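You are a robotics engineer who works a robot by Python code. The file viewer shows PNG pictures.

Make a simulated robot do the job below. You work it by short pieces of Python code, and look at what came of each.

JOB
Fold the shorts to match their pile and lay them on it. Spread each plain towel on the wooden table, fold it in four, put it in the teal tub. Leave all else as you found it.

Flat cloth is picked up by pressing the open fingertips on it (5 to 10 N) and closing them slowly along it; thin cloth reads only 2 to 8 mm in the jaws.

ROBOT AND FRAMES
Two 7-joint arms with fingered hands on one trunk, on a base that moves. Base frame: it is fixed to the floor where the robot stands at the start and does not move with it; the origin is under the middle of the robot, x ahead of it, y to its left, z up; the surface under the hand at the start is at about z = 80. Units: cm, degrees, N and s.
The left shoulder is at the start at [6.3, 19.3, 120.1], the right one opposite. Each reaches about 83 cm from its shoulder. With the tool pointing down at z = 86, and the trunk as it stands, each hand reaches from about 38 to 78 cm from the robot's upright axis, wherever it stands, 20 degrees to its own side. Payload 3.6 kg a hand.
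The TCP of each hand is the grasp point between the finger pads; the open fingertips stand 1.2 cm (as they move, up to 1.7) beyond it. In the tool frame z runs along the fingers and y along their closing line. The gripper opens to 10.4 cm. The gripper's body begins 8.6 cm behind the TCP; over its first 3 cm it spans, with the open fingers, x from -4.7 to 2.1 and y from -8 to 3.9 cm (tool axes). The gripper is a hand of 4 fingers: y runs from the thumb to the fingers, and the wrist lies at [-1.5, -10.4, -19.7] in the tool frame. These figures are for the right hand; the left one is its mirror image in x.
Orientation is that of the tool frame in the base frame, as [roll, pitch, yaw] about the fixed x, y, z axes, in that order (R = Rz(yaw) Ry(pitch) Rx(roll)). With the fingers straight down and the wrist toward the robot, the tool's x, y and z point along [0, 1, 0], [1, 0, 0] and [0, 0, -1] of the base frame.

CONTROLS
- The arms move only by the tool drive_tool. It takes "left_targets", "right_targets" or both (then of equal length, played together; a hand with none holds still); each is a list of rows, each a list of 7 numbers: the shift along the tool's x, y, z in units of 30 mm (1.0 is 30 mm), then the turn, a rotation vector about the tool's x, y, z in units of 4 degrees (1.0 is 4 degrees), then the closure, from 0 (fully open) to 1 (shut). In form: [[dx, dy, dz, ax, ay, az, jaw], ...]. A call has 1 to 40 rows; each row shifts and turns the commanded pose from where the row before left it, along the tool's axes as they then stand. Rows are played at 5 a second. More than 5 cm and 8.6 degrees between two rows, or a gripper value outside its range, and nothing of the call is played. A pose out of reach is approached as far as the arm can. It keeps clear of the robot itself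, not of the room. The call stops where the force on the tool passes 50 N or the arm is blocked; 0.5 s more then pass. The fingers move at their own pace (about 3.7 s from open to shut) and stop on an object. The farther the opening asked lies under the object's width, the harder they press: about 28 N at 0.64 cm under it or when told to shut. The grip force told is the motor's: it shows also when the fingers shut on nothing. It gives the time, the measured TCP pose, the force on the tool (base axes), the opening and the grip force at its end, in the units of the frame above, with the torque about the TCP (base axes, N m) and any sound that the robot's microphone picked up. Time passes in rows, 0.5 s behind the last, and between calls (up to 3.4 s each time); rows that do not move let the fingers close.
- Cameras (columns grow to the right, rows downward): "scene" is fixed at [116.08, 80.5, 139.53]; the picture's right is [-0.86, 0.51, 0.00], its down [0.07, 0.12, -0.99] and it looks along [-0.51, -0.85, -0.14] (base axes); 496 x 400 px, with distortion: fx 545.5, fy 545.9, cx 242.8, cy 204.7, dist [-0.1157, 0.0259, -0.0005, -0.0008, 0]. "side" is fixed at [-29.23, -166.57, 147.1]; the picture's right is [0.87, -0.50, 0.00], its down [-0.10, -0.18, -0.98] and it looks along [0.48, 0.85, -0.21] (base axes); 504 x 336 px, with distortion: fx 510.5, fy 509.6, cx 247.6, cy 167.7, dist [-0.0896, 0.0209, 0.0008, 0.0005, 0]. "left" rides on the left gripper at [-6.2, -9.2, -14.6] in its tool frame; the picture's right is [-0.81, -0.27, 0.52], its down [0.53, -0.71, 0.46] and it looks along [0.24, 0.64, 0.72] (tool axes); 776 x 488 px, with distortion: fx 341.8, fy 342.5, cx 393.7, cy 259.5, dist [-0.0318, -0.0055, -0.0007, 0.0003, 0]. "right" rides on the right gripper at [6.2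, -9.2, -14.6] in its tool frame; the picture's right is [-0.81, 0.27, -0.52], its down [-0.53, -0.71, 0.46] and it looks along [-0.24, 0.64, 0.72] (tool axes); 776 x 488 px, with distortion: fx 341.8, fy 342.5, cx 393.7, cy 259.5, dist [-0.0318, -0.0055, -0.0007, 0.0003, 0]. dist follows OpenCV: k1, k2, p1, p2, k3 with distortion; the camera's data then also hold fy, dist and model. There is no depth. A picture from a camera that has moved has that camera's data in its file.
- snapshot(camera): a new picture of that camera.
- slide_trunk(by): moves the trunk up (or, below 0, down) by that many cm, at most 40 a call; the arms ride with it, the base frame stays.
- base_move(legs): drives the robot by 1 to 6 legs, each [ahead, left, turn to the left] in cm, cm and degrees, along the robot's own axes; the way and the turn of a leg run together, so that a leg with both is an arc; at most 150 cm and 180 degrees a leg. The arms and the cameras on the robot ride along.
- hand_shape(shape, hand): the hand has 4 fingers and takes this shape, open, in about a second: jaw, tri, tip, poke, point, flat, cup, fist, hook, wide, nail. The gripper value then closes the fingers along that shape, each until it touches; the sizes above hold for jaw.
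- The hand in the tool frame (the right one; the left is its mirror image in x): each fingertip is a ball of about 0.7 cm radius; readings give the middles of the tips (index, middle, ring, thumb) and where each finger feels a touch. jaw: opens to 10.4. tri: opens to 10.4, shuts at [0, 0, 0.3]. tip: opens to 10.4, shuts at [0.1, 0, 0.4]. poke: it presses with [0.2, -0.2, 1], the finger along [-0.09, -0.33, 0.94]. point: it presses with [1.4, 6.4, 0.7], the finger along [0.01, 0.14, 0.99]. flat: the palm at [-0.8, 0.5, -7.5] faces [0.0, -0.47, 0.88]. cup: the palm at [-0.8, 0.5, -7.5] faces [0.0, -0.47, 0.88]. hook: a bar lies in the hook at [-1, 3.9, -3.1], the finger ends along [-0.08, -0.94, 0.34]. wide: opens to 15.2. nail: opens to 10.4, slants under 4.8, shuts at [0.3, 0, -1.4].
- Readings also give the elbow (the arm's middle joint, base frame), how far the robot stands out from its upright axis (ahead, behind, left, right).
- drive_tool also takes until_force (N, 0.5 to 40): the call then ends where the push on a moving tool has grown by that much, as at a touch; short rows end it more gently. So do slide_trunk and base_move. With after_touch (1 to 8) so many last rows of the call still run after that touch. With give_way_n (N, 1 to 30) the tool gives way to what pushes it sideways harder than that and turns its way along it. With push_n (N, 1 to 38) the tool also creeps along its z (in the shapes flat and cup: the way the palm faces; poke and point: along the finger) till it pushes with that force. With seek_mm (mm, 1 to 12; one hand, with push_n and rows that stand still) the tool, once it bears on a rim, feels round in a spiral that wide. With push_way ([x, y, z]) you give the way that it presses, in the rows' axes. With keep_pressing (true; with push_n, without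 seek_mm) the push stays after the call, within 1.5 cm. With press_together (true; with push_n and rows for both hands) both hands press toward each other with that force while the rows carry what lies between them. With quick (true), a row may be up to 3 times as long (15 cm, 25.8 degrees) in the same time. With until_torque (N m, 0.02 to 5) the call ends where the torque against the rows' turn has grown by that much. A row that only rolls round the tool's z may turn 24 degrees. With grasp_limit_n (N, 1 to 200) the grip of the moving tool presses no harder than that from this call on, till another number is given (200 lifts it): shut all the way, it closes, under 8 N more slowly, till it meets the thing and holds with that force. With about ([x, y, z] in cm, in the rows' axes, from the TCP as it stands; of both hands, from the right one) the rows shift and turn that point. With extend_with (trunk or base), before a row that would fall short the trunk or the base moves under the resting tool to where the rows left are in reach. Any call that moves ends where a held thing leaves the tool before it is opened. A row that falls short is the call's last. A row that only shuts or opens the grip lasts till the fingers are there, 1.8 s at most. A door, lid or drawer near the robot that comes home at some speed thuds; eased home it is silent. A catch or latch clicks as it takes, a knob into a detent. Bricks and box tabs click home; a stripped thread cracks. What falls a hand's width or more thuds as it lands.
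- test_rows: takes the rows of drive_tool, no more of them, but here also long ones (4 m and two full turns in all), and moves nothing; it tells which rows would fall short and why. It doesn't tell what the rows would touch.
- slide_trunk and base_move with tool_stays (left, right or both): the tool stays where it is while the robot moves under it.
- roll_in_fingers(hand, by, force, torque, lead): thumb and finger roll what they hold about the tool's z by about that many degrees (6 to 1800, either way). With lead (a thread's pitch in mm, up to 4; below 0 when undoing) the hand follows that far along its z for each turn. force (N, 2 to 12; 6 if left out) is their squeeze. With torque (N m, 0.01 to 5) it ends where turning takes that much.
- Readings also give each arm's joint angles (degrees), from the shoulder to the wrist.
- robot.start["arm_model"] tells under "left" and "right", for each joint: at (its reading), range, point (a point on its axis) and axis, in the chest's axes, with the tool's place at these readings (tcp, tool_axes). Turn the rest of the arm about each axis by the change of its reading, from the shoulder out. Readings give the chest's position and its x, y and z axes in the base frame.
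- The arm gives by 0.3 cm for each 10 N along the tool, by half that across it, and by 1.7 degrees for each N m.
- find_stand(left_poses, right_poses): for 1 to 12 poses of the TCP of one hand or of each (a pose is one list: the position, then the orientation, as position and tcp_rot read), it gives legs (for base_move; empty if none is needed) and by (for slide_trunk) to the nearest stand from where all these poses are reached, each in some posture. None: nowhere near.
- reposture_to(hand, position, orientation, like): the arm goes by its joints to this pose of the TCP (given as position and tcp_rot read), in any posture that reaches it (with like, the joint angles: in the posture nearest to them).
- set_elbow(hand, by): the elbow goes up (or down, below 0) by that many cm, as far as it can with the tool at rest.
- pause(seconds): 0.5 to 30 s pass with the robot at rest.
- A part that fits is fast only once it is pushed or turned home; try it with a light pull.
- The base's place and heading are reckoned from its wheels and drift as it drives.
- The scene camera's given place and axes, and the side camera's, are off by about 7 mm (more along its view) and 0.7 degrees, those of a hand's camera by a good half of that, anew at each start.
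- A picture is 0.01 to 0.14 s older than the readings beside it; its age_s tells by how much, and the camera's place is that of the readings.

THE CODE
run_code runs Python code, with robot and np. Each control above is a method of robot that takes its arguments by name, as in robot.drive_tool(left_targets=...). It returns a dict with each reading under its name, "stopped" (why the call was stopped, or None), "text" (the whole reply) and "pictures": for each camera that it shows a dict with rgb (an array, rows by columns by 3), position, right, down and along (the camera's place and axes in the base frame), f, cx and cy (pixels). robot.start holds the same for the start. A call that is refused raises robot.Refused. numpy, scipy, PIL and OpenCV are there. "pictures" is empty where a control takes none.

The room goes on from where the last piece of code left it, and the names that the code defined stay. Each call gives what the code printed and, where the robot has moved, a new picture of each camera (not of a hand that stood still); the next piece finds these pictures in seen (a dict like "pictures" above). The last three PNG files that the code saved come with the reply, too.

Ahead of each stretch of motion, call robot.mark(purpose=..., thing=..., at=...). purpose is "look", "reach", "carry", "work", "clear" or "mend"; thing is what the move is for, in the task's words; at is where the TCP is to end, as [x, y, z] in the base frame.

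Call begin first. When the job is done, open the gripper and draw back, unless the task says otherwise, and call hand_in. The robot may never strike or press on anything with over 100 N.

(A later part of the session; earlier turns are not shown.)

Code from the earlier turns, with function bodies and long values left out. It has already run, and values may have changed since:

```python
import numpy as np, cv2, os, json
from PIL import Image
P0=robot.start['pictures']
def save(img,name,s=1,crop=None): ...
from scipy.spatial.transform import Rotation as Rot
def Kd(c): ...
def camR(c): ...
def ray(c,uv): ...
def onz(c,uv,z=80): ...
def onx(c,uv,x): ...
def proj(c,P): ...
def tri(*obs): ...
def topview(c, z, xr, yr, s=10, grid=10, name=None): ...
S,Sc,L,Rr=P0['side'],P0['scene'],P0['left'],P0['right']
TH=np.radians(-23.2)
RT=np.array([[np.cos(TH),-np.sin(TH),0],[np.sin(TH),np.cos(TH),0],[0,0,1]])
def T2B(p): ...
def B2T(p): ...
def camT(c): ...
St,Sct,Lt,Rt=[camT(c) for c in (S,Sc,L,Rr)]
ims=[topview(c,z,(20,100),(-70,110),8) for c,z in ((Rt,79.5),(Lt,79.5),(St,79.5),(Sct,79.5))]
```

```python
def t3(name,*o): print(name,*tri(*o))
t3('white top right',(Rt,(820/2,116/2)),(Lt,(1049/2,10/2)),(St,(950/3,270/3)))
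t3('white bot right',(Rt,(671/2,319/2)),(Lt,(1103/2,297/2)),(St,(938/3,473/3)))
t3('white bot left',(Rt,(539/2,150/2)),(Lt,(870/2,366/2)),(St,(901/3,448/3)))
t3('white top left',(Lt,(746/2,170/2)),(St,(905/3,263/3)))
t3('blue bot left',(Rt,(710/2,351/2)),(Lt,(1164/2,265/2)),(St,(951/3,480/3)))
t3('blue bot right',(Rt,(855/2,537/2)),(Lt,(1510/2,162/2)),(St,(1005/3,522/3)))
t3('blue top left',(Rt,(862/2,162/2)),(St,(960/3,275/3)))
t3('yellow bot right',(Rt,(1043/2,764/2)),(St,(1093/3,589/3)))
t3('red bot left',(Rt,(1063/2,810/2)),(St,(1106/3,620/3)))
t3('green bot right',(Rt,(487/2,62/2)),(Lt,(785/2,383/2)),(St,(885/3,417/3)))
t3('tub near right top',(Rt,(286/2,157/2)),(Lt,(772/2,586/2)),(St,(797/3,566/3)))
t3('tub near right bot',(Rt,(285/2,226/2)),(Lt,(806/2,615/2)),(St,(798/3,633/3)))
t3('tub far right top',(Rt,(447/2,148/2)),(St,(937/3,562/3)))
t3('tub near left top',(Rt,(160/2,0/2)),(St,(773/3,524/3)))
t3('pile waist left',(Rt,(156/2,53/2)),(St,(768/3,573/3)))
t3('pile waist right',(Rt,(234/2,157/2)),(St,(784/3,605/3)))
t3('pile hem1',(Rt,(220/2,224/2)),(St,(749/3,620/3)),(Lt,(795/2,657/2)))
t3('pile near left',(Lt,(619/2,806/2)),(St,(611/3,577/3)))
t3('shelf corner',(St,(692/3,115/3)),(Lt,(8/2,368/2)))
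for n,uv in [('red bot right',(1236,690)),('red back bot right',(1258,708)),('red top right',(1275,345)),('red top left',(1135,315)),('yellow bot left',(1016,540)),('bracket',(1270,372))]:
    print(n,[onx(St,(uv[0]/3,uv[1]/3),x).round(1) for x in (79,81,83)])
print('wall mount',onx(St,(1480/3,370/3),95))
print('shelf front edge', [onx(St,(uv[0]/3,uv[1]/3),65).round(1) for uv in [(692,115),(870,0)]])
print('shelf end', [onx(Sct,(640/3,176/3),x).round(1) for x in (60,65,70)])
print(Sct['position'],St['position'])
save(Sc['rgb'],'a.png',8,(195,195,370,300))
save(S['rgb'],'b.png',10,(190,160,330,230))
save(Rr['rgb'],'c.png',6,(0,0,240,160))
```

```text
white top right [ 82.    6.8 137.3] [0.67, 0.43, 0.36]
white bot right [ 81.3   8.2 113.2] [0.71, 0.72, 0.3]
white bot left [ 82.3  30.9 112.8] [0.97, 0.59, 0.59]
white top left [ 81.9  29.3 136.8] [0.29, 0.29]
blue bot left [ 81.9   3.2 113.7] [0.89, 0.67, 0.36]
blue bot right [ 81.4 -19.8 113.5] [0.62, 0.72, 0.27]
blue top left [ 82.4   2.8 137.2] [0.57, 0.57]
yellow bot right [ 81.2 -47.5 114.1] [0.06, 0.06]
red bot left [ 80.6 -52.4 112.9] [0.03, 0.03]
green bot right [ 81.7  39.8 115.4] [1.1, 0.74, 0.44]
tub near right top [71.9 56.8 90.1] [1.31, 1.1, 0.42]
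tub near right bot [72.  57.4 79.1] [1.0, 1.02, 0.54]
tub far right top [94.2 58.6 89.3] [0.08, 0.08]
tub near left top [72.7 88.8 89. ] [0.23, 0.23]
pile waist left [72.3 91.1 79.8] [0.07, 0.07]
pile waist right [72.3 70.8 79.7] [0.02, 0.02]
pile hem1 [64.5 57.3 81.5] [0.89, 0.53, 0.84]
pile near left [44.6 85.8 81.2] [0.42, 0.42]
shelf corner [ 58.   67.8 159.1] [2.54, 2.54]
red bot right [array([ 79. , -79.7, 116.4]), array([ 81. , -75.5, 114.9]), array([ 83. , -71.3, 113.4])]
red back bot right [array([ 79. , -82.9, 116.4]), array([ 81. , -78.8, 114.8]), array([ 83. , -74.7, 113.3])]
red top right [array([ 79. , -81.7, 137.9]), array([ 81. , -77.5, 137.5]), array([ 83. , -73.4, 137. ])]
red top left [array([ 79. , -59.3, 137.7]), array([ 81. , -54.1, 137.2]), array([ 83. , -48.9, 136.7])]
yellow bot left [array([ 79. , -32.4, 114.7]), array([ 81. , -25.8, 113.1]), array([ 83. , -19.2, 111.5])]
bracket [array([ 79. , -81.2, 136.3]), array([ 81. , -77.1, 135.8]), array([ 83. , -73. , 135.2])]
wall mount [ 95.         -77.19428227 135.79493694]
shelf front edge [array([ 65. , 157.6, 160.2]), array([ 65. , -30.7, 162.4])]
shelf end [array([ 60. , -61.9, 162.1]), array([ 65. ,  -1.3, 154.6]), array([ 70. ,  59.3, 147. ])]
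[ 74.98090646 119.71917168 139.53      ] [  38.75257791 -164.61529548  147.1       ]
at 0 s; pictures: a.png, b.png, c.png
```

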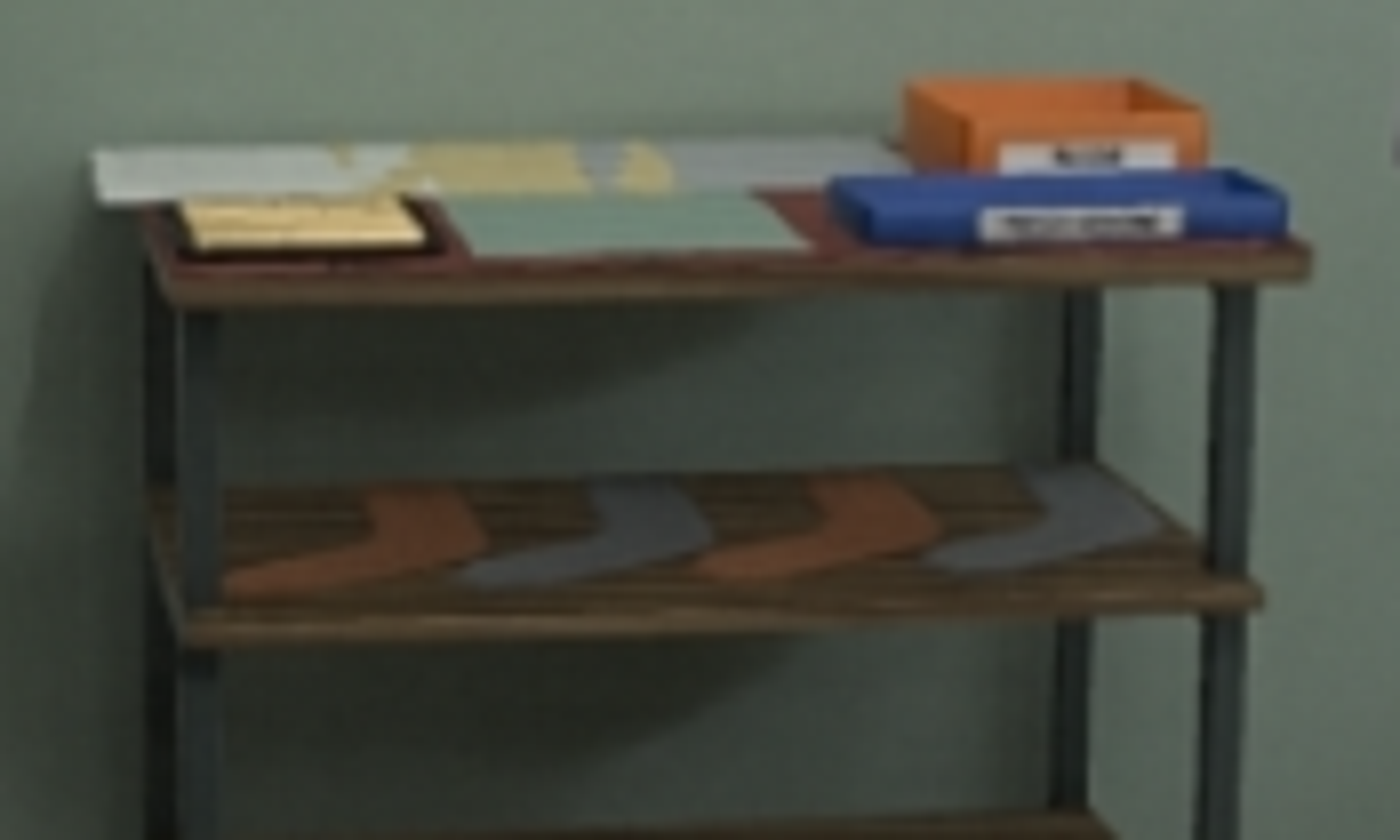

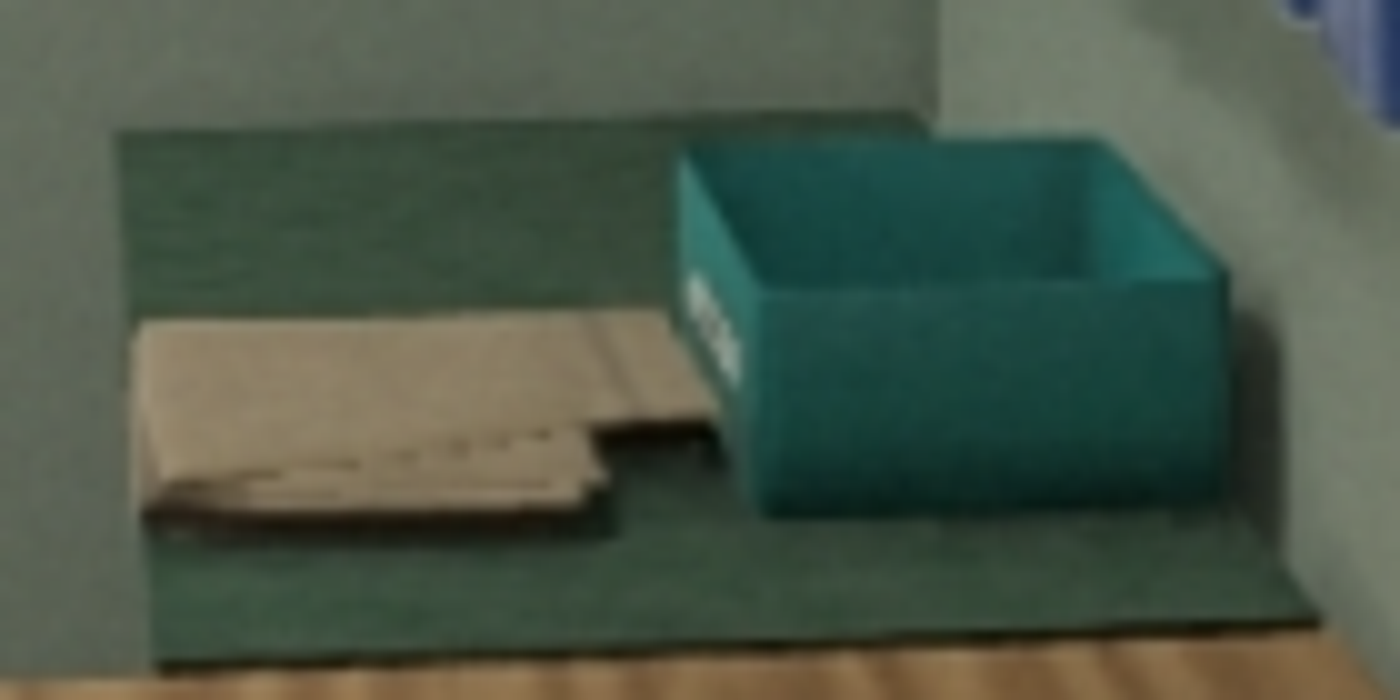

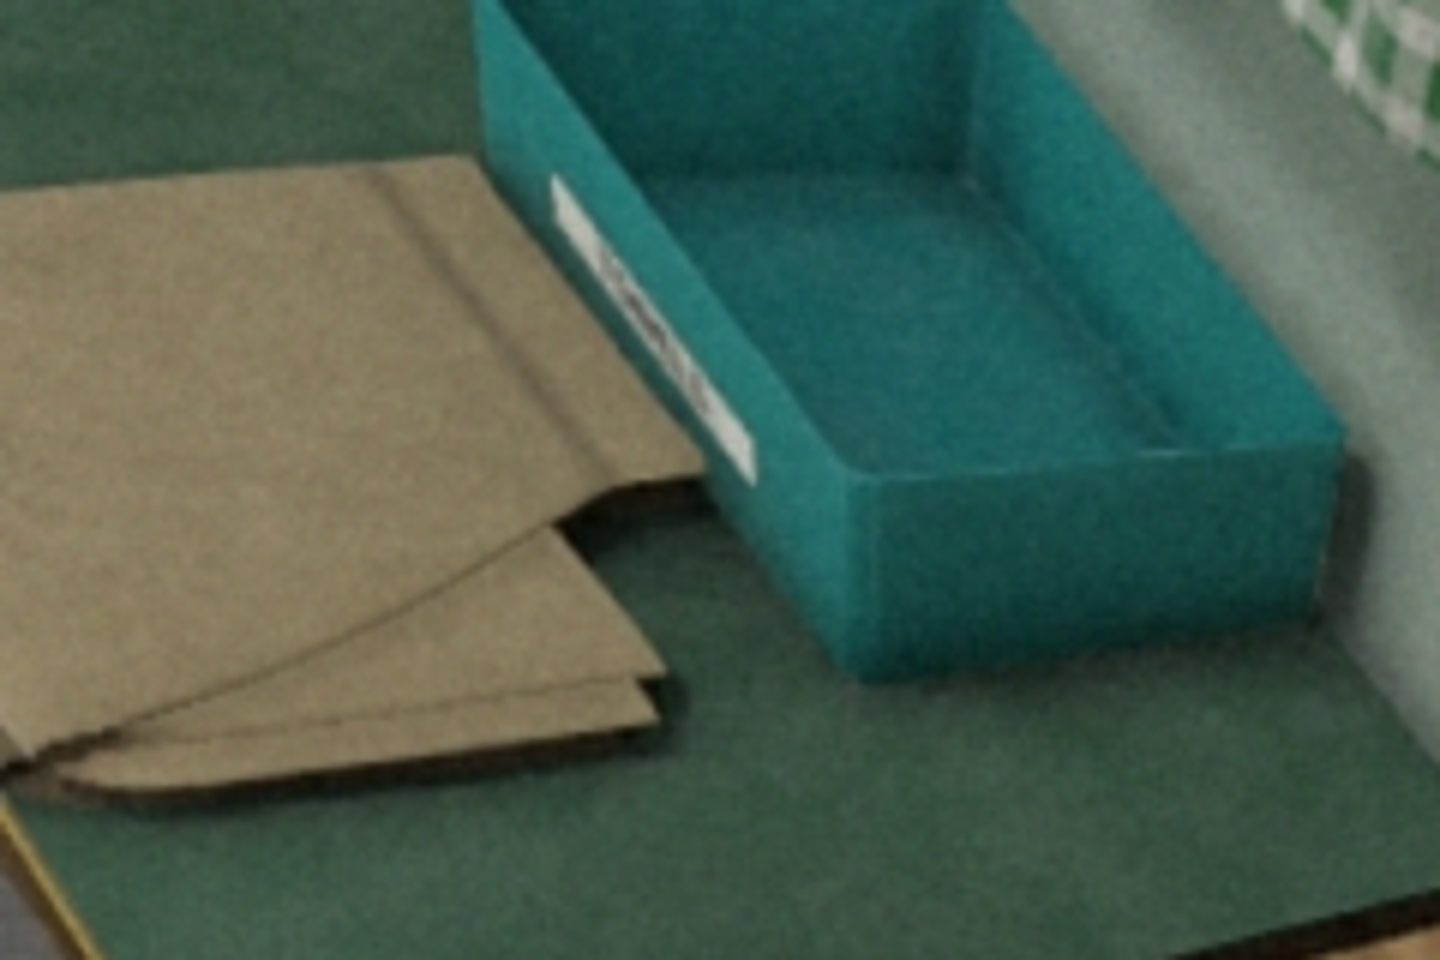

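```python
from scipy.spatial.transform import Slerp
ST=dict(robot.start)
def rpy2R(r): return Rot.from_euler('xyz',r,degrees=True).as_matrix()
def R2rpy(R): return Rot.from_matrix(R).as_euler('xyz',degrees=True)
def Rz(a): return Rot.from_euler('z',a,degrees=True).as_matrix()
def Ry(a): return Rot.from_euler('y',a,degrees=True).as_matrix()
def Rx(a): return Rot.from_euler('x',a,degrees=True).as_matrix()
R0=np.array([[0,1,0],[1,0,0],[0,0,-1.]])
def ori(yaw=0,pitch=0,roll=0):
    # table frame. pitch>0 : fingers tip forward (towards tool y) ; roll about the closing line
    return Rz(yaw)@Ry(-pitch)@Rx(roll)@R0
def bpose(p,R): return [float(x) for x in T2B(p)]+[float(x) for x in R2rpy(RT@R)]
def cur(h): return B2T(ST[h+'_position']), RT.T@rpy2R(ST[h+'_tcp_rot'])
for far in [(83,88),(80,85)]:
  for yw in (0,20):
    Lp=[bpose((far[0],-5,81),ori(-yw)),bpose((47,-1,82),ori(-yw))]
    Rp=[bpose((far[1],-45,81),ori(yw)),bpose((35,-40,82),ori(yw))]
    print(far,yw,robot.find_stand(left_poses=Lp,right_poses=Rp))
    print(robot.find_stand(left_poses=Lp[:1],right_poses=Rp[:1]))
print(cur('left'),cur('right'))
```

```text
(83, 88) 0 {'stopped': None, 'text': 'legs: [[22.5, -15.0, 0.0], [0.0, 0.0, -15.0]]\nby: 0.0', 'legs': [[22.5, -15.0, 0.0], [0.0, 0.0, -15.0]], 'by': 0.0, 'pictures': {}}
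{'stopped': None, 'text': 'legs: [[15.0, -30.0, 0.0]]\nby: -10.0', 'legs': [[15.0, -30.0, 0.0]], 'by': -10.0, 'pictures': {}}
(83, 88) 20 {'stopped': None, 'text': 'legs: [[22.5, -15.0, 0.0]]\nby: 0.0', 'legs': [[22.5, -15.0, 0.0]], 'by': 0.0, 'pictures': {}}
{'stopped': None, 'text': 'legs: [[15.0, -30.0, 0.0]]\nby: -10.0', 'legs': [[15.0, -30.0, 0.0]], 'by': -10.0, 'pictures': {}}
(80, 85) 0 {'stopped': None, 'text': 'legs: [[22.5, -15.0, 0.0], [0.0, 0.0, -15.0]]\nby: 0.0', 'legs': [[22.5, -15.0, 0.0], [0.0, 0.0, -15.0]], 'by': 0.0, 'pictures': {}}
{'stopped': None, 'text': 'legs: [[22.5, -22.5, 0.0]]\nby: 0.0', 'legs': [[22.5, -22.5, 0.0]], 'by': 0.0, 'pictures': {}}
(80, 85) 20 {'stopped': None, 'text': 'legs: [[15.0, -22.5, 0.0]]\nby: 0.0', 'legs': [[15.0, -22.5, 0.0]], 'by': 0.0, 'pictures': {}}
{'stopped': None, 'text': 'legs: [[22.5, -22.5, 0.0]]\nby: 0.0', 'legs': [[22.5, -22.5, 0.0]], 'by': 0.0, 'pictures': {}}
(array([ 38.81509474,  16.25537819, 146.44      ]), array([[-3.95544900e-01,  9.18446187e-01, -9.12634788e-04],
       [ 9.18444982e-01,  3.95542102e-01, -2.29334487e-03],
       [-1.74532837e-03, -1.74532571e-03, -9.99996954e-01]])) (array([ 43.6677086 , -17.93801063, 144.75      ]), array([[-3.93941910e-01,  9.19135339e-01,  1.12561615e-16],
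       [ 9.19135339e-01,  3.93941910e-01,  4.82439699e-17],
       [ 0.00000000e+00,  1.22464680e-16, -1.00000000e+00]]))
at 0 s; pictures: scene, side
```

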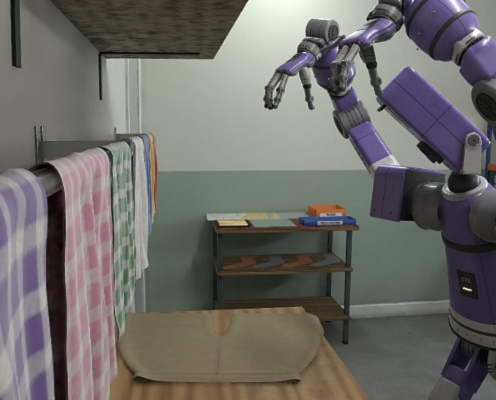

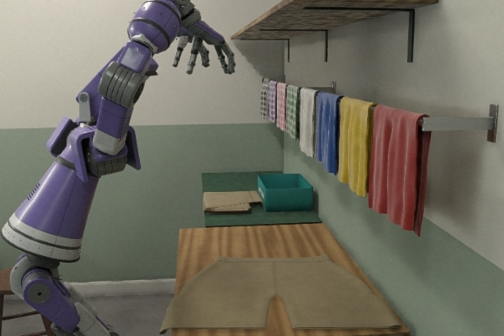

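```python
from scipy.optimize import least_squares
AM=robot.start['arm_model']
class Arm:
    def __init__(s,h):
        m=AM[h]; s.q0=np.array(m['at']); s.rng=np.array(m['range']); s.pt=np.array(m['point']); s.ax=np.array(m['axis']); s.ax/=np.linalg.norm(s.ax,axis=1)[:,None]
        s.tcp=np.array(m['tcp']); u,_,vt=np.linalg.svd(np.array(m['tool_axes']).T); s.R=u@vt
        s.K=[np.array([[0,-a[2],a[1]],[a[2],0,-a[0]],[-a[1],a[0],0]]) for a in s.ax]; s.K2=[k@k for k in s.K]
    def fk(s,q,full=False):
        R=np.eye(3);t=np.zeros(3);pts=[];axs=[]
        d=np.radians(np.array(q)-s.q0)
        for i in range(7):
            pts.append(R@s.pt[i]+t);axs.append(R@s.ax[i])
            Ri=np.eye(3)+np.sin(d[i])*s.K[i]+(1-np.cos(d[i]))*s.K2[i]
            t=t+R@(s.pt[i]-Ri@s.pt[i]);R=R@Ri
        if full: return R@s.tcp+t,R@s.R,np.array(pts),np.array(axs)
        return R@s.tcp+t,R@s.R
    def ik(s,p,R,q,it=60,margin=3,center=0.02):
        q=np.array(q,float); lo=s.rng[:,0]+margin; hi=s.rng[:,1]-margin; mid=(lo+hi)/2; half=(hi-lo)/2
        for k in range(it):
            pp,RR,pts,axs=s.fk(q,True)
            e=np.r_[p-pp,20*Rot.from_matrix(R@RR.T).as_rotvec()]
            J=np.vstack([np.cross(axs,pp-pts).T,20*axs.T])
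            W=np.ones(7)
            for rep in range(2):
                Jw=J*W
                Ji=Jw.T@np.linalg.inv(Jw@Jw.T+2.0*np.eye(6))
                z=-center*((q-mid)/half)**5*5*(k<it-10)
                dq=W*(Ji@e+(np.eye(7)-Ji@Jw)@z)
                bad=((q<=lo+1e-6)&(dq<0))|((q>=hi-1e-6)&(dq>0))
                if not bad.any(): break
                W[bad]=0
            dq=np.degrees(dq); m=np.abs(dq).max()
            if m>15: dq*=15/m
            q=np.clip(q+dq,lo,hi)
        pp,RR=s.fk(q)
        return q,np.linalg.norm(p-pp),np.degrees(Rot.from_matrix(R@RR.T).magnitude())
ARM={h:Arm(h) for h in ('left','right')}
for h in ARM:
    print(h,[x.round(2) for x in ARM[h].fk(np.zeros(7),True)])
for n,uv in [('head front',(470,215)),('chest front',(292,535)),('hip front',(238,780)),('hip back',(8,690)),('knee',(118,880)),('shin low',(350,1000)),('knee back',(30,830))]:
    o,v=ray(S,(uv[0]/3,uv[1]/3)); print(n,(o+v*(0-o[1])/v[1]).round(1))
for n,uv in [('head front',(1135,325)),('chest front',(1325,690)),('hip front',(1348,970)),('shin',(1290,1195))]:
    o,v=ray(Sc,(uv[0]/3,uv[1]/3)); print(n,(o+v*(0-o[1])/v[1]).round(1))
print(onz(Rr,(10,465),25),onz(Rr,(50,480),25))
save(Rr['rgb'],'a.png',6,(0,400,200,488))
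save(L['rgb'],'b.png',5,(230,370,520,488))
```

```text
left [array([ -1.51,  17.75, -82.03]), array([[-0. ,  0.8, -0.6],
       [ 1. , -0. , -0. ],
       [-0. , -0.6, -0.8]]), array([[  2.  ,  12.46,   0.  ],
       [  2.  ,  19.26,   0.  ],
       [  2.01,  19.26,  -9.36],
       [  4.93,  19.26, -31.2 ],
       [  2.  ,  19.26, -40.41],
       [  2.01,  19.27, -60.  ],
       [  2.02,  19.26, -65.49]]), array([[ 0., -1.,  0.],
       [ 1.,  0.,  0.],
       [-0., -0.,  1.],
       [ 0., -1.,  0.],
       [ 0.,  0.,  1.],
       [ 0., -1.,  0.],
       [-0.,  0.,  1.]])]
right [array([ -1.55, -17.75, -82.03]), array([[ 0. ,  0.8, -0.6],
       [ 1. ,  0. ,  0. ],
       [ 0. , -0.6, -0.8]]), array([[  2.  , -12.46,   0.  ],
       [  2.  , -19.26,   0.  ],
       [  2.  , -19.26,  -9.36],
       [  4.91, -19.26, -31.2 ],
       [  1.99, -19.26, -40.42],
       [  1.98, -19.26, -60.  ],
       [  1.99, -19.26, -65.49]]), array([[ 0., -1.,  0.],
       [-1.,  0.,  0.],
       [-0.,  0., -1.],
       [-0., -1.,  0.],
       [-0.,  0., -1.],
       [-0., -1., -0.],
       [-0.,  0., -1.]])]
head front [ 30.5   0.  143.3]
chest front [  8.5   0.  108.8]
hip front [ 0.6  0.  81.4]
hip back [-22.1   0.   95.7]
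knee [-13.2   0.   72.3]
shin low [11.5  0.  50.9]
knee back [-21.5   0.   79.9]
head front [ 36.    0.  143.6]
chest front [ 14.5   0.  116.6]
hip front [ 9.4  0.  93.1]
shin [14.6  0.  74.8]
[10.95937392  5.03462854 25.        ] [11.66730096 -5.29475507 25.        ]
at 0 s; pictures: a.png, b.png
```

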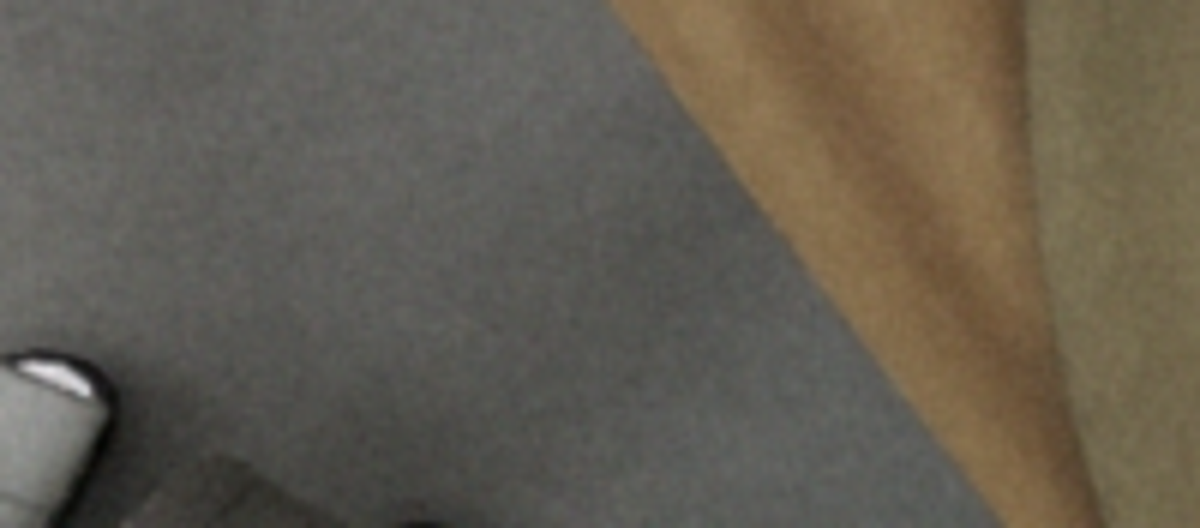

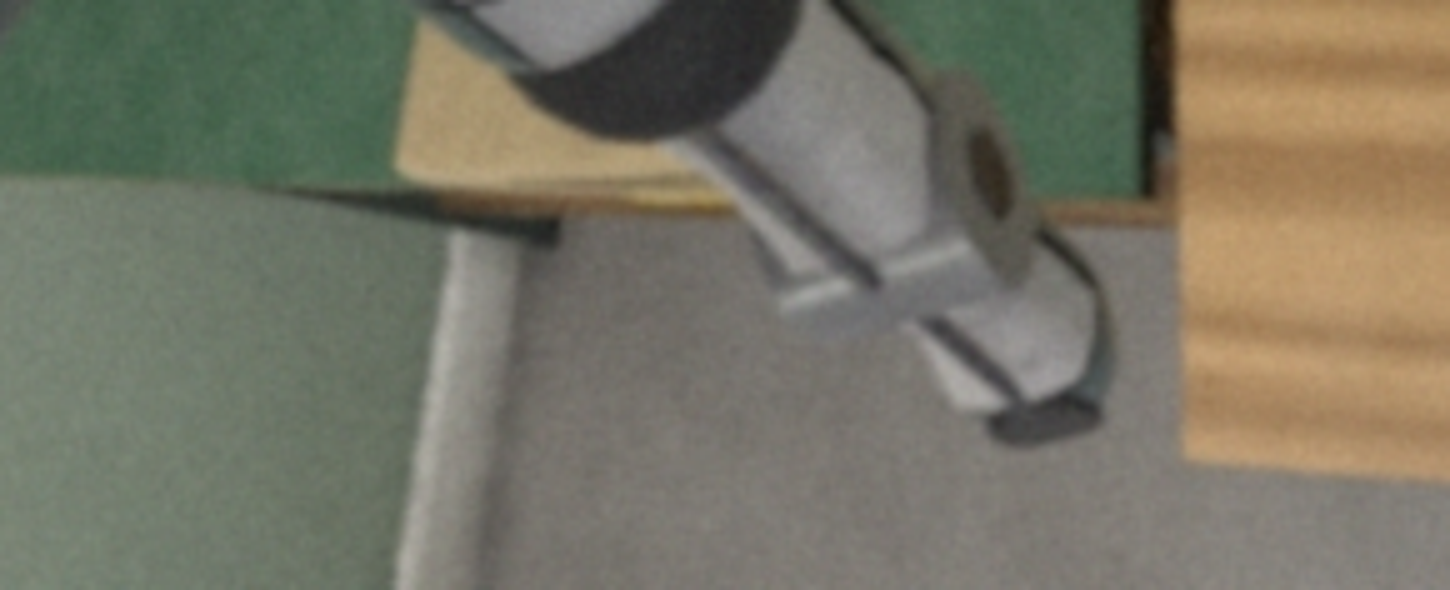

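```python
def fs(Lp=None,Rp=None):
    kw={}
    if Lp: kw['left_poses']=[bpose(*x) for x in Lp]
    if Rp: kw['right_poses']=[bpose(*x) for x in Rp]
    r=robot.find_stand(**kw)
    if r.get('legs') is None: return r['text']
    x,y,hd=ST['robot x, y, heading']
    for a,l,t in r['legs']:
        c,s=np.cos(np.radians(hd)),np.sin(np.radians(hd)); x+=c*a-s*l; y+=s*a+c*l; hd+=t
    return B2T([x,y,0])[:2].round(1),round(hd+23.2,1),r['by']
for u in (60,70,75,80,85,90,95):
    print(u,fs([((u,-5,81),ori())],[((u,-42,81),ori())]))
print('tub',fs([((83,81,82),ori())],[((83,65,82),ori())]))
print('pile',fs([((45,85,84),ori())],[((45,61,84),ori())]))
# own IK: reach with the present chest attitude
CH=np.array(ST['chest axes']).T; CP=np.array(ST['chest position'])
def best_ik(h,p,R,n=12,seed=0):
    rs=np.random.RandomState(seed); A=ARM[h]; out=[]
    for i in range(n):
        q=rs.uniform(A.rng[:,0],A.rng[:,1])*0.6
        q,e,a=A.ik(p,R,q); out.append((e+a/3,q.round(0)))
    out.sort(key=lambda x:x[0]); return out
for d in (40,50,60,65,70,75):
    o=best_ik('right',CH.T@(np.array([d,-20,81])-CP),CH.T@ori())
    print(d,[(round(e,1),list(q)) for e,q in o[:3]])
```

```text
60 (array([ 9.8, -3.6]), 23.4, -10.0)
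70 (array([19.6, -7.5]), 23.4, 0.0)
75 (array([26.5, -4.5]), 23.4, 0.0)
80 (array([ 29.5, -11.4]), 23.4, 0.0)
85 (array([ 29.5, -11.4]), 8.4, 0.0)
90 (array([ 29.5, -11.4]), 8.4, -10.0)
95 (array([ 29.5, -11.4]), 8.4, -10.0)
tub (array([27.3, 69.3]), 23.4, -10.0)
pile (array([ 1.8, 33.8]), 23.4, -10.0)
40 [(np.float64(0.0), [np.float64(15.0), np.float64(20.0), np.float64(-6.0), np.float64(131.0), np.float64(9.0), np.float64(-81.0), np.float64(17.0)]), (np.float64(0.0), [np.float64(15.0), np.float64(22.0), np.float64(-7.0), np.float64(131.0), np.float64(9.0), np.float64(-80.0), np.float64(20.0)]), (np.float64(0.0), [np.float64(14.0), np.float64(10.0), np.float64(-0.0), np.float64(131.0), np.float64(6.0), np.float64(-82.0), np.float64(7.0)])]
50 [(np.float64(0.0), [np.float64(40.0), np.float64(36.0), np.float64(-27.0), np.float64(112.0), np.float64(19.0), np.float64(-74.0), np.float64(36.0)]), (np.float64(0.0), [np.float64(34.0), np.float64(23.0), np.float64(-14.0), np.float64(112.0), np.float64(13.0), np.float64(-79.0), np.float64(21.0)]), (np.float64(0.0), [np.float64(33.0), np.float64(19.0), np.float64(-10.0), np.float64(112.0), np.float64(11.0), np.float64(-79.0), np.float64(16.0)])]
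60 [(np.float64(0.0), [np.float64(49.0), np.float64(3.0), np.float64(0.0), np.float64(87.0), np.float64(3.0), np.float64(-75.0), np.float64(-0.0)]), (np.float64(0.0), [np.float64(51.0), np.float64(17.0), np.float64(-15.0), np.float64(87.0), np.float64(13.0), np.float64(-72.0), np.float64(14.0)]), (np.float64(0.0), [np.float64(49.0), np.float64(4.0), np.float64(-0.0), np.float64(87.0), np.float64(4.0), np.float64(-75.0), np.float64(-0.0)])]
65 [(np.float64(0.0), [np.float64(60.0), np.float64(12.0), np.float64(-14.0), np.float64(72.0), np.float64(12.0), np.float64(-67.0), np.float64(10.0)]), (np.float64(0.0), [np.float64(59.0), np.float64(1.0), np.float64(2.0), np.float64(72.0), np.float64(2.0), np.float64(-69.0), np.float64(-3.0)]), (np.float64(0.0), [np.float64(63.0), np.float64(19.0), np.float64(-26.0), np.float64(72.0), np.float64(20.0), np.float64(-65.0), np.float64(18.0)])]
70 [(np.float64(0.0), [np.float64(72.0), np.float64(9.0), np.float64(-14.0), np.float64(51.0), np.float64(13.0), np.float64(-59.0), np.float64(6.0)]), (np.float64(0.0), [np.float64(72.0), np.float64(-6.0), np.float64(18.0), np.float64(51.0), np.float64(-10.0), np.float64(-59.0), np.float64(-12.0)]), (np.float64(0.0), [np.float64(77.0), np.float64(19.0), np.float64(-40.0), np.float64(51.0), np.float64(29.0), np.float64(-54.0), np.float64(19.0)])]
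75 [(np.float64(1.3), [np.float64(97.0), np.float64(9.0), np.float64(-96.0), np.float64(14.0), np.float64(-94.0), np.float64(32.0), np.float64(-169.0)]), (np.float64(1.3), [np.float64(94.0), np.float64(1.0), np.float64(20.0), np.float64(5.0), np.float64(-15.0), np.float64(-36.0), np.float64(-5.0)]), (np.float64(1.3), [np.float64(95.0), np.float64(3.0), np.float64(-25.0), np.float64(5.0), np.float64(25.0), np.float64(-36.0), np.float64(-1.0)])]
at 0 s; pictures: scene, side
```

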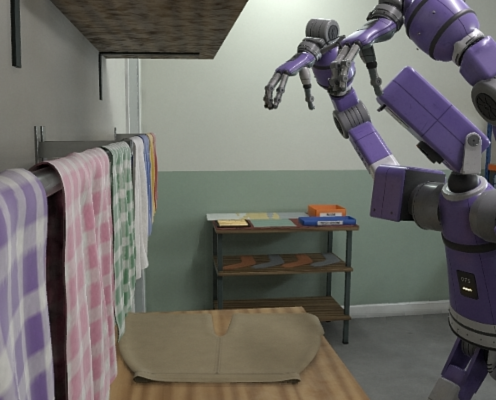

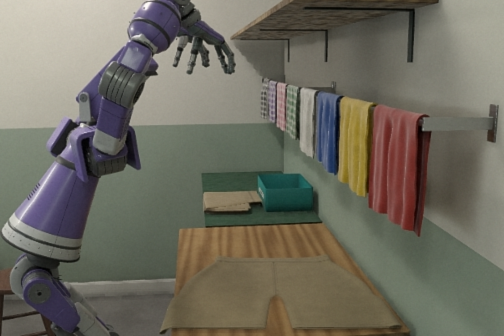

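```python
from scipy.interpolate import PchipInterpolator
import time
# correction between told (odometry) table frame and the true one: true = Rz(CT)*told + CO
CT=0.0; CO=np.zeros(3)
def told2true(p): return Rz(CT)@B2T(p)+CO
def true2told(p): return T2B(Rz(-CT)@(np.array(p,float)-CO))
def RW(): return Rz(CT)@RT.T   # base axes -> true table axes
def cur(h): return told2true(ST[h+'_position']), RW()@rpy2R(ST[h+'_tcp_rot'])
def bpose(p,R): return [float(x) for x in true2told(p)]+[float(x) for x in R2rpy(RW().T@R)]
def basepose():
    x,y,hd=ST['robot x, y, heading']; p=told2true([x,y,0]); return p[0],p[1],hd+23.2+CT
def camW(c,fix=False):
    d=dict(c)
    d['position']=B2T(c['position']) if fix else told2true(c['position'])
    for k in ['right','down','along']: d[k]=B2T(c[k]) if fix else RW()@np.array(c[k])
    return d
JAW={'left':0.0,'right':0.0}
def jw(w): return float(np.clip(1-w/10.4,0,1))
def upd(r,show=True):
    for k,v in r.items():
        if k!='pictures': ST[k]=v
    if show: rep(r)
    return r
def rep(r=None):
    if r is not None and r.get('stopped'): print('STOPPED',r['stopped'])
    for h in ('left','right'):
        p,R=cur(h); print(h,p.round(1),'z',R[:,2].round(2),'y',R[:,1].round(2),'F',(RW()@np.array(ST[h+'_ft_force'])).round(1),'w',ST[h+'_width'],'g',ST[h+'_gripper_force'],'q',np.round(ST[h+'_joint angles']).astype(int).tolist())
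    print('t',ST['t'],'base',np.round(basepose(),1),'chest',ST['chest position'],ST['chest axes'][0],'out',ST['stands out'])
    if r is not None:
        for ln in r['text'].split('\n'):
            if any(s in ln.lower() for s in ('sound','touch','heard','short','feel')): print('  >',ln)
def traj(starts,ways,v=3.5,w=7.0,ease=True,n=None):
    # starts {h:(p,R,j)}, ways {h:[(p,R,j),...]} same count per hand; returns {h:[(p,R,j)...]}
    hs=list(ways); m=len(ways[hs[0]]); K={}
    for h in hs:
        k=[starts[h]]
        for wp in ways[h]:
            wp=list(wp)+[None]*(3-len(wp))
            k.append(tuple(k[-1][i] if wp[i] is None else (np.array(wp[i],float) if i<2 else wp[i]) for i in range(3)))
        K[h]=k
    seg=[max(max(np.linalg.norm(K[h][i+1][0]-K[h][i][0])/v,np.degrees(Rot.from_matrix(K[h][i].__getitem__(1).T@K[h][i+1][1]).magnitude())/w,0.3) for h in hs) for i in range(m)]
    T=np.r_[0,np.cumsum(seg)]
    N=n or int(np.ceil(T[-1]+(1.5 if ease else 0)))
    while True:
        sp=np.ones(N)
        if ease and N>=5: sp[[0,-1]]=0.4; sp[[1,-2]]=0.8
        s=np.cumsum(sp)/sp.sum()*T[-1]; s[-1]=T[-1]; out={}; ok=True
        for h in hs:
            Pp=np.array([k[0] for k in K[h]])
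            if m>1:
                from scipy.interpolate import CubicHermiteSpline
                d=PchipInterpolator(T,Pp).derivative()(T); d[0]=(Pp[1]-Pp[0])/(T[1]-T[0]); d[-1]=(Pp[-1]-Pp[-2])/(T[-1]-T[-2])
                P=CubicHermiteSpline(T,Pp,d)(s)
            else: P=Pp[0]+np.outer(s/T[-1],Pp[1]-Pp[0])
            Rs=Slerp(T,Rot.from_matrix(np.array([k[1] for k in K[h]])))(np.clip(s,0,T[-1])).as_matrix()
            J=np.interp(s,T,[k[2] for k in K[h]])
            out[h]=list(zip(P,Rs,J))
            rw=np.array(torows(starts[h],out[h]))
            if (np.linalg.norm(rw[:,:3],axis=1)*3).max()>4.9 or (np.linalg.norm(rw[:,3:6],axis=1)*4).max()>8.4: ok=False
        if ok: return out
        N+=1
def torows(st,seq):
    p,R=st[0],st[1]; rows=[]
    for q,Q,j in seq:
        rows.append([*map(float,R.T@(q-p)/3),*map(float,np.degrees(Rot.from_matrix(R.T@Q).as_rotvec())/4),float(np.clip(j,0,1))]); p,R=q,Q
    return rows
def plan(L=None,R=None,hold=0,**kw):
    ways={h:w for h,w in (('left',L),('right',R)) if w}
    st={h:(*cur(h),JAW[h]) for h in ways}
    tr=traj(st,ways,**kw)
    for h in tr: tr[h]+= [tr[h][-1]]*hold
    return {h+'_targets':torows(st[h],tr[h]) for h in ways},tr
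def test(L=None,R=None,**kw):
    rows,tr=plan(L,R,**kw); n=len(list(rows.values())[0])
    r=robot.test_rows(**{k:v[:40] for k,v in rows.items()}); print(n,'rows:',r['text']); return r
LAST={}
def go(L=None,R=None,opt={},show=True,**kw):
    rows,tr=plan(L,R,**kw); n=len(list(rows.values())[0])
    for i in range(0,n,40):
        r=robot.drive_tool(**{k:v[i:i+40] for k,v in rows.items()},**opt)
        for k,v in rows.items(): JAW[k[:-8]]=v[i:i+40][-1][6]
        LAST.update(r.get('pictures',{}))
        upd(r,False)
        if r.get('stopped'): break
    if show: print(n,'rows'); rep(r)
    return r
def mark(purpose,thing,at): robot.mark(purpose=purpose,thing=thing,at=[round(float(x),1) for x in true2told(at)])
def base_to(*goals,show=True,**opt):
    u,v,hd=basepose(); legs=[]
    for g in goals:
        d=Rz(-hd)@np.array([g[0]-u,g[1]-v,0]); t=g[2]-hd
        legs.append([float(d[0]),float(d[1]),float(t)]); u,v,hd=g
    return legs
rep()
Rb=RT.T@R0
pl=B2T([50,9,101]); pr=B2T([50,-28,101])
test([(pl,Rb,jw(5))],[(pr,Rb,jw(5))])
for h,p in (('left',[50,9,101]),('right',[50,-28,101])):
    print(h,ARM[h].ik(CH.T@(np.array(p)-CP),CH.T@R0,[40,25,-15,105,15,-75,20]))
```

```text
left [ 38.8  16.3 146.4] z [-0. -0. -1.] y [ 0.92  0.4  -0.  ] F [0. 0. 0.] w 10.37 g 0.1 q [169, 7, -74, 56, -86, 114, -127]
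right [ 43.7 -17.9 144.8] z [ 0.  0. -1.] y [0.92 0.39 0.  ] F [0. 0. 0.] w 10.37 g 0.0 q [32, 130, 46, 79, 123, -103, 19]
t 0.0 base [-0.1  0.3 23.4] chest [4.48, 0.0, 120.93] [0.9042, 0.0, -0.427] out [50.0, 26.0, 28.0, 49.0]
16 rows: every row is in reach
left fingertips at the last pose, as now bent (base frame): [[55.8, 8.4, 100.8], [55.9, 10.1, 100.7], [56.0, 11.8, 101.1], [44.1, 9.0, 100.8]]
right fingertips at the last pose, as now bent (base frame): [[55.9, -27.3, 100.7], [56.0, -29.0, 100.6], [56.0, -30.7, 101.0], [44.2, -27.9, 100.8]]
left (array([ 98.00096766,  39.99492957, -68.77774542, 121.65334   ,
        47.41271451, -95.30005378,  71.66215207]), np.float64(3.1102100974488297e-14), np.float64(1.8471874565765875e-14))
right (array([ 65.08261387,  61.15795866, -27.0716583 , 120.69742755,
        53.38820487, -86.61549554,  39.57376596]), np.float64(2.4777631030593954e-14), np.float64(2.062699241097233e-14))
at 0 s; pictures: scene, side
```

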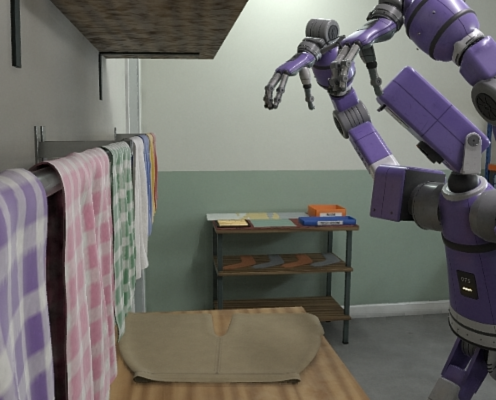

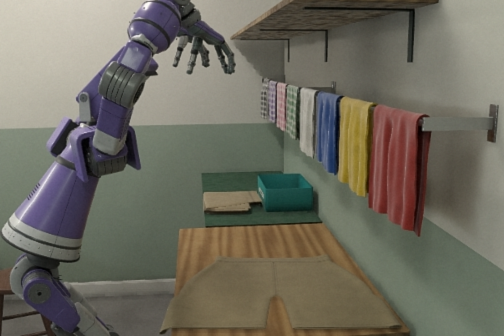

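```python
robot.mark(purpose='reach',thing='shorts',at=[52,11,100])
r=upd(robot.reposture_to(hand='left',position=[52,11,100],orientation=[180,0,90],like=[62,35,-35,112,28,-85,40]))
robot.mark(purpose='reach',thing='shorts',at=[52,-28,100])
r=go(R=[(B2T([52,-28,100]),Rb,jw(6))],v=4.2)
```

```text
left [ 43.5  30.6 100. ] z [-0.  0. -1.] y [ 0.92  0.39 -0.  ] F [-0.1 -0.1 -0.1] w 10.39 g 0.1 q [80, 34, -48, 118, 37, -102, 55]
right [ 43.7 -17.9 144.7] z [ 0.  0. -1.] y [0.92 0.39 0.  ] F [ 0.3 -0.3 -0.3] w 10.37 g 0.0 q [32, 130, 46, 79, 123, -103, 19]
t 5.1 base [-0.1  0.3 23.4] chest [4.5, 0.0, 120.87] [0.9038, 0.0, -0.428] out [60.0, 26.0, 42.0, 49.0]
14 rows
left [ 43.5  30.6 100. ] z [-0. -0. -1.] y [ 0.92  0.39 -0.  ] F [-0.   0.1 -0.1] w 10.39 g 0.1 q [80, 34, -48, 118, 37, -102, 55]
right [58.9 -5.2 99.9] z [-0. -0. -1.] y [ 0.92  0.39 -0.  ] F [0.3 0.1 0.3] w 6.09 g 0.1 q [-16, 123, 28, 116, 68, -41, 66]
t 8.3 base [-0.1  0.3 23.4] chest [4.51, 0.0, 120.86] [0.9037, 0.0, -0.4281] out [60.0, 26.0, 42.0, 53.0]
at 8 s; pictures: scene, right, left, side
```

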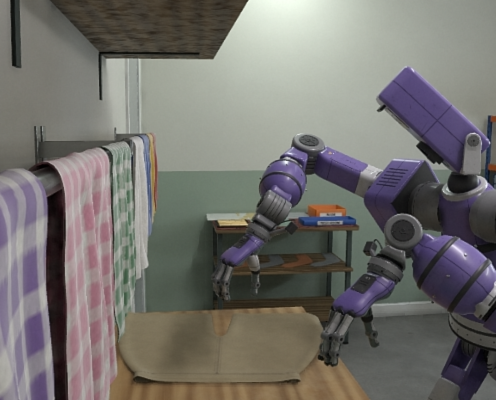

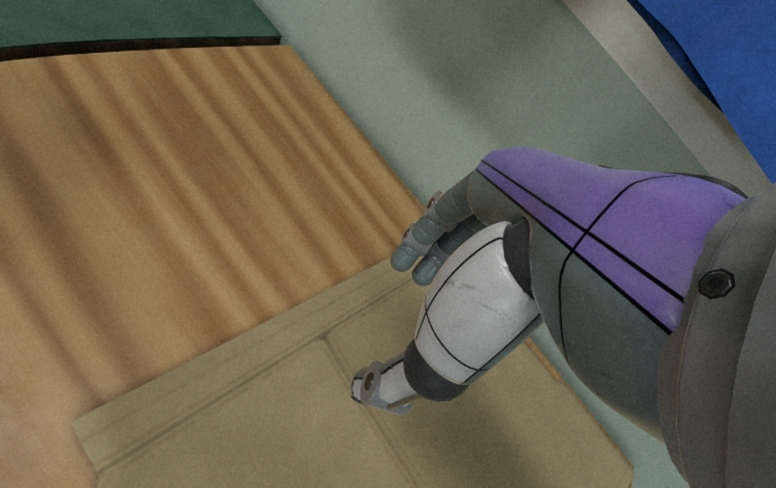

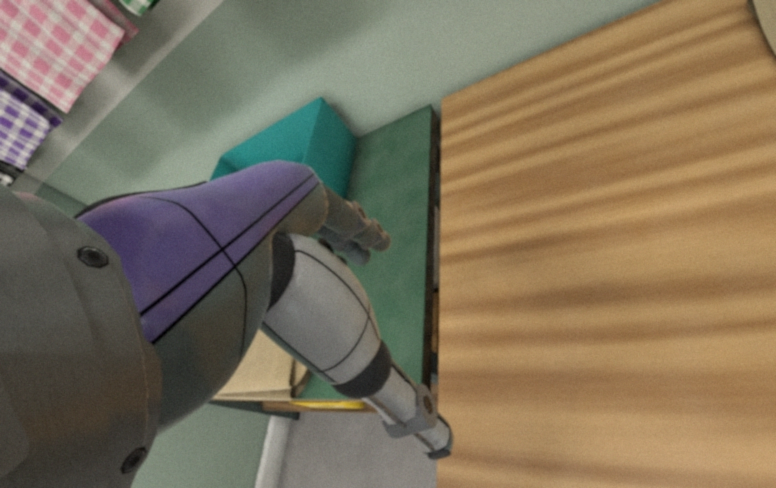

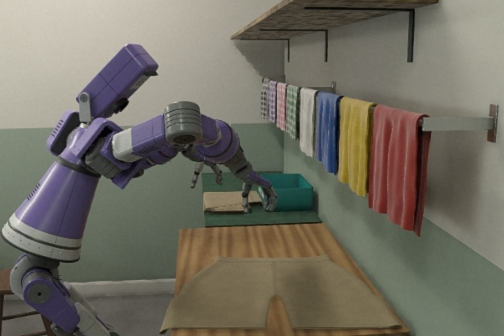

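```python
P1={k:dict(v) for k,v in seen.items()}; ST1=dict(ST)
def crops(items,name,r=14,s=10,cols=5):
    tiles=[]
    for lab,c,uv in items:
        x,y=int(round(uv[0])),int(round(uv[1]))
        im=cv2.copyMakeBorder(np.ascontiguousarray(c['rgb']),60,60,60,60,cv2.BORDER_CONSTANT)
        x=int(np.clip(x,-40,im.shape[1]-80));y=int(np.clip(y,-40,im.shape[0]-80))
        t=im[y+60-r:y+60+r+1,x+60-r:x+60+r+1].astype(float)
        lo,hi=np.percentile(t,1),np.percentile(t,99); t=np.clip((t-lo)/(hi-lo+1)*230+10,0,255).astype(np.uint8)
        t=cv2.resize(t,None,fx=s,fy=s,interpolation=cv2.INTER_CUBIC)
        cx=int((r+0.5+uv[0]-x)*s);cy=int((r+0.5+uv[1]-y)*s)
        cv2.drawMarker(t,(cx,cy),(255,0,0),cv2.MARKER_CROSS,14,1)
        cv2.putText(t,'%s %.1f,%.1f'%(lab,uv[0],uv[1]),(3,14),0,0.5,(255,255,0),1,cv2.LINE_AA)
        tiles.append(cv2.copyMakeBorder(t,2,2,2,2,cv2.BORDER_CONSTANT))
    while len(tiles)%cols: tiles.append(np.zeros_like(tiles[0]))
    Image.fromarray(np.vstack([np.hstack(tiles[i:i+cols]) for i in range(0,len(tiles),cols)])).save(name)
CAMS={'S':S,'C':Sc,'L0':L,'R0':Rr,'L1':P1['left'],'R1':P1['right']}
OBS={'tFL':{'S':(322.3,223.3),'R0':(258,150.3),'L0':(461.5,231),'L1':(442,98),'R1':(289,44)},
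'tNL':{'S':(179.3,228.7),'L0':(467,461)},
'gFR':{'S':(321,222),'R0':(252,145),'L0':(457,235),'L1':(431,105),'R1':(280,36)},
'wN':{'S':(217.7,256),'R0':(165,335),'L0':(639,393),'R1':(73,419),'C':(300,379)},
'wF':{'S':(327,255),'R0':(321,265),'L0':(620,217),'C':(133,379)},
'seam':{'S':(273.5,262),'R0':(265,310),'L0':(652,294),'R1':(323,336),'C':(217,373)},
'tubNRt':{'S':(265.5,188.5),'R0':(143,78.5),'L0':(386,293)},
'tubFRt':{'S':(312,187),'R0':(223,73),'L1':(322,97)},
'crotch':{'S':(275,295),'R0':(322,401),'C':(220,336)},
'wBR':{'S':(312.5,157),'R0':(335,159),'L0':(551,148)},
'tFR':{'S':(409,333),'R1':(633,468)},
'tNR':{'C':(302,307)},
}
crops([(k+'/'+c,CAMS[c],uv) for k in list(OBS)[:4] for c,uv in OBS[k].items()],'a.png')
crops([(k+'/'+c,CAMS[c],uv) for k in list(OBS)[4:8] for c,uv in OBS[k].items()],'b.png')
crops([(k+'/'+c,CAMS[c],uv) for k in list(OBS)[8:] for c,uv in OBS[k].items()],'c.png')
print(ST['right_fingertips'],ST['left_fingertips'])
```

```text
[[0.59, 3.7, 0.46], [-1.09, 3.7, 0.34], [-2.65, 3.83, 0.08], [0.0, -3.85, 0.33]] [[-0.54, 5.86, 0.28], [1.14, 5.86, 0.48], [2.84, 5.97, -0.02], [-0.02, -5.91, 0.26]]
at 8 s; pictures: a.png, b.png, c.png
```

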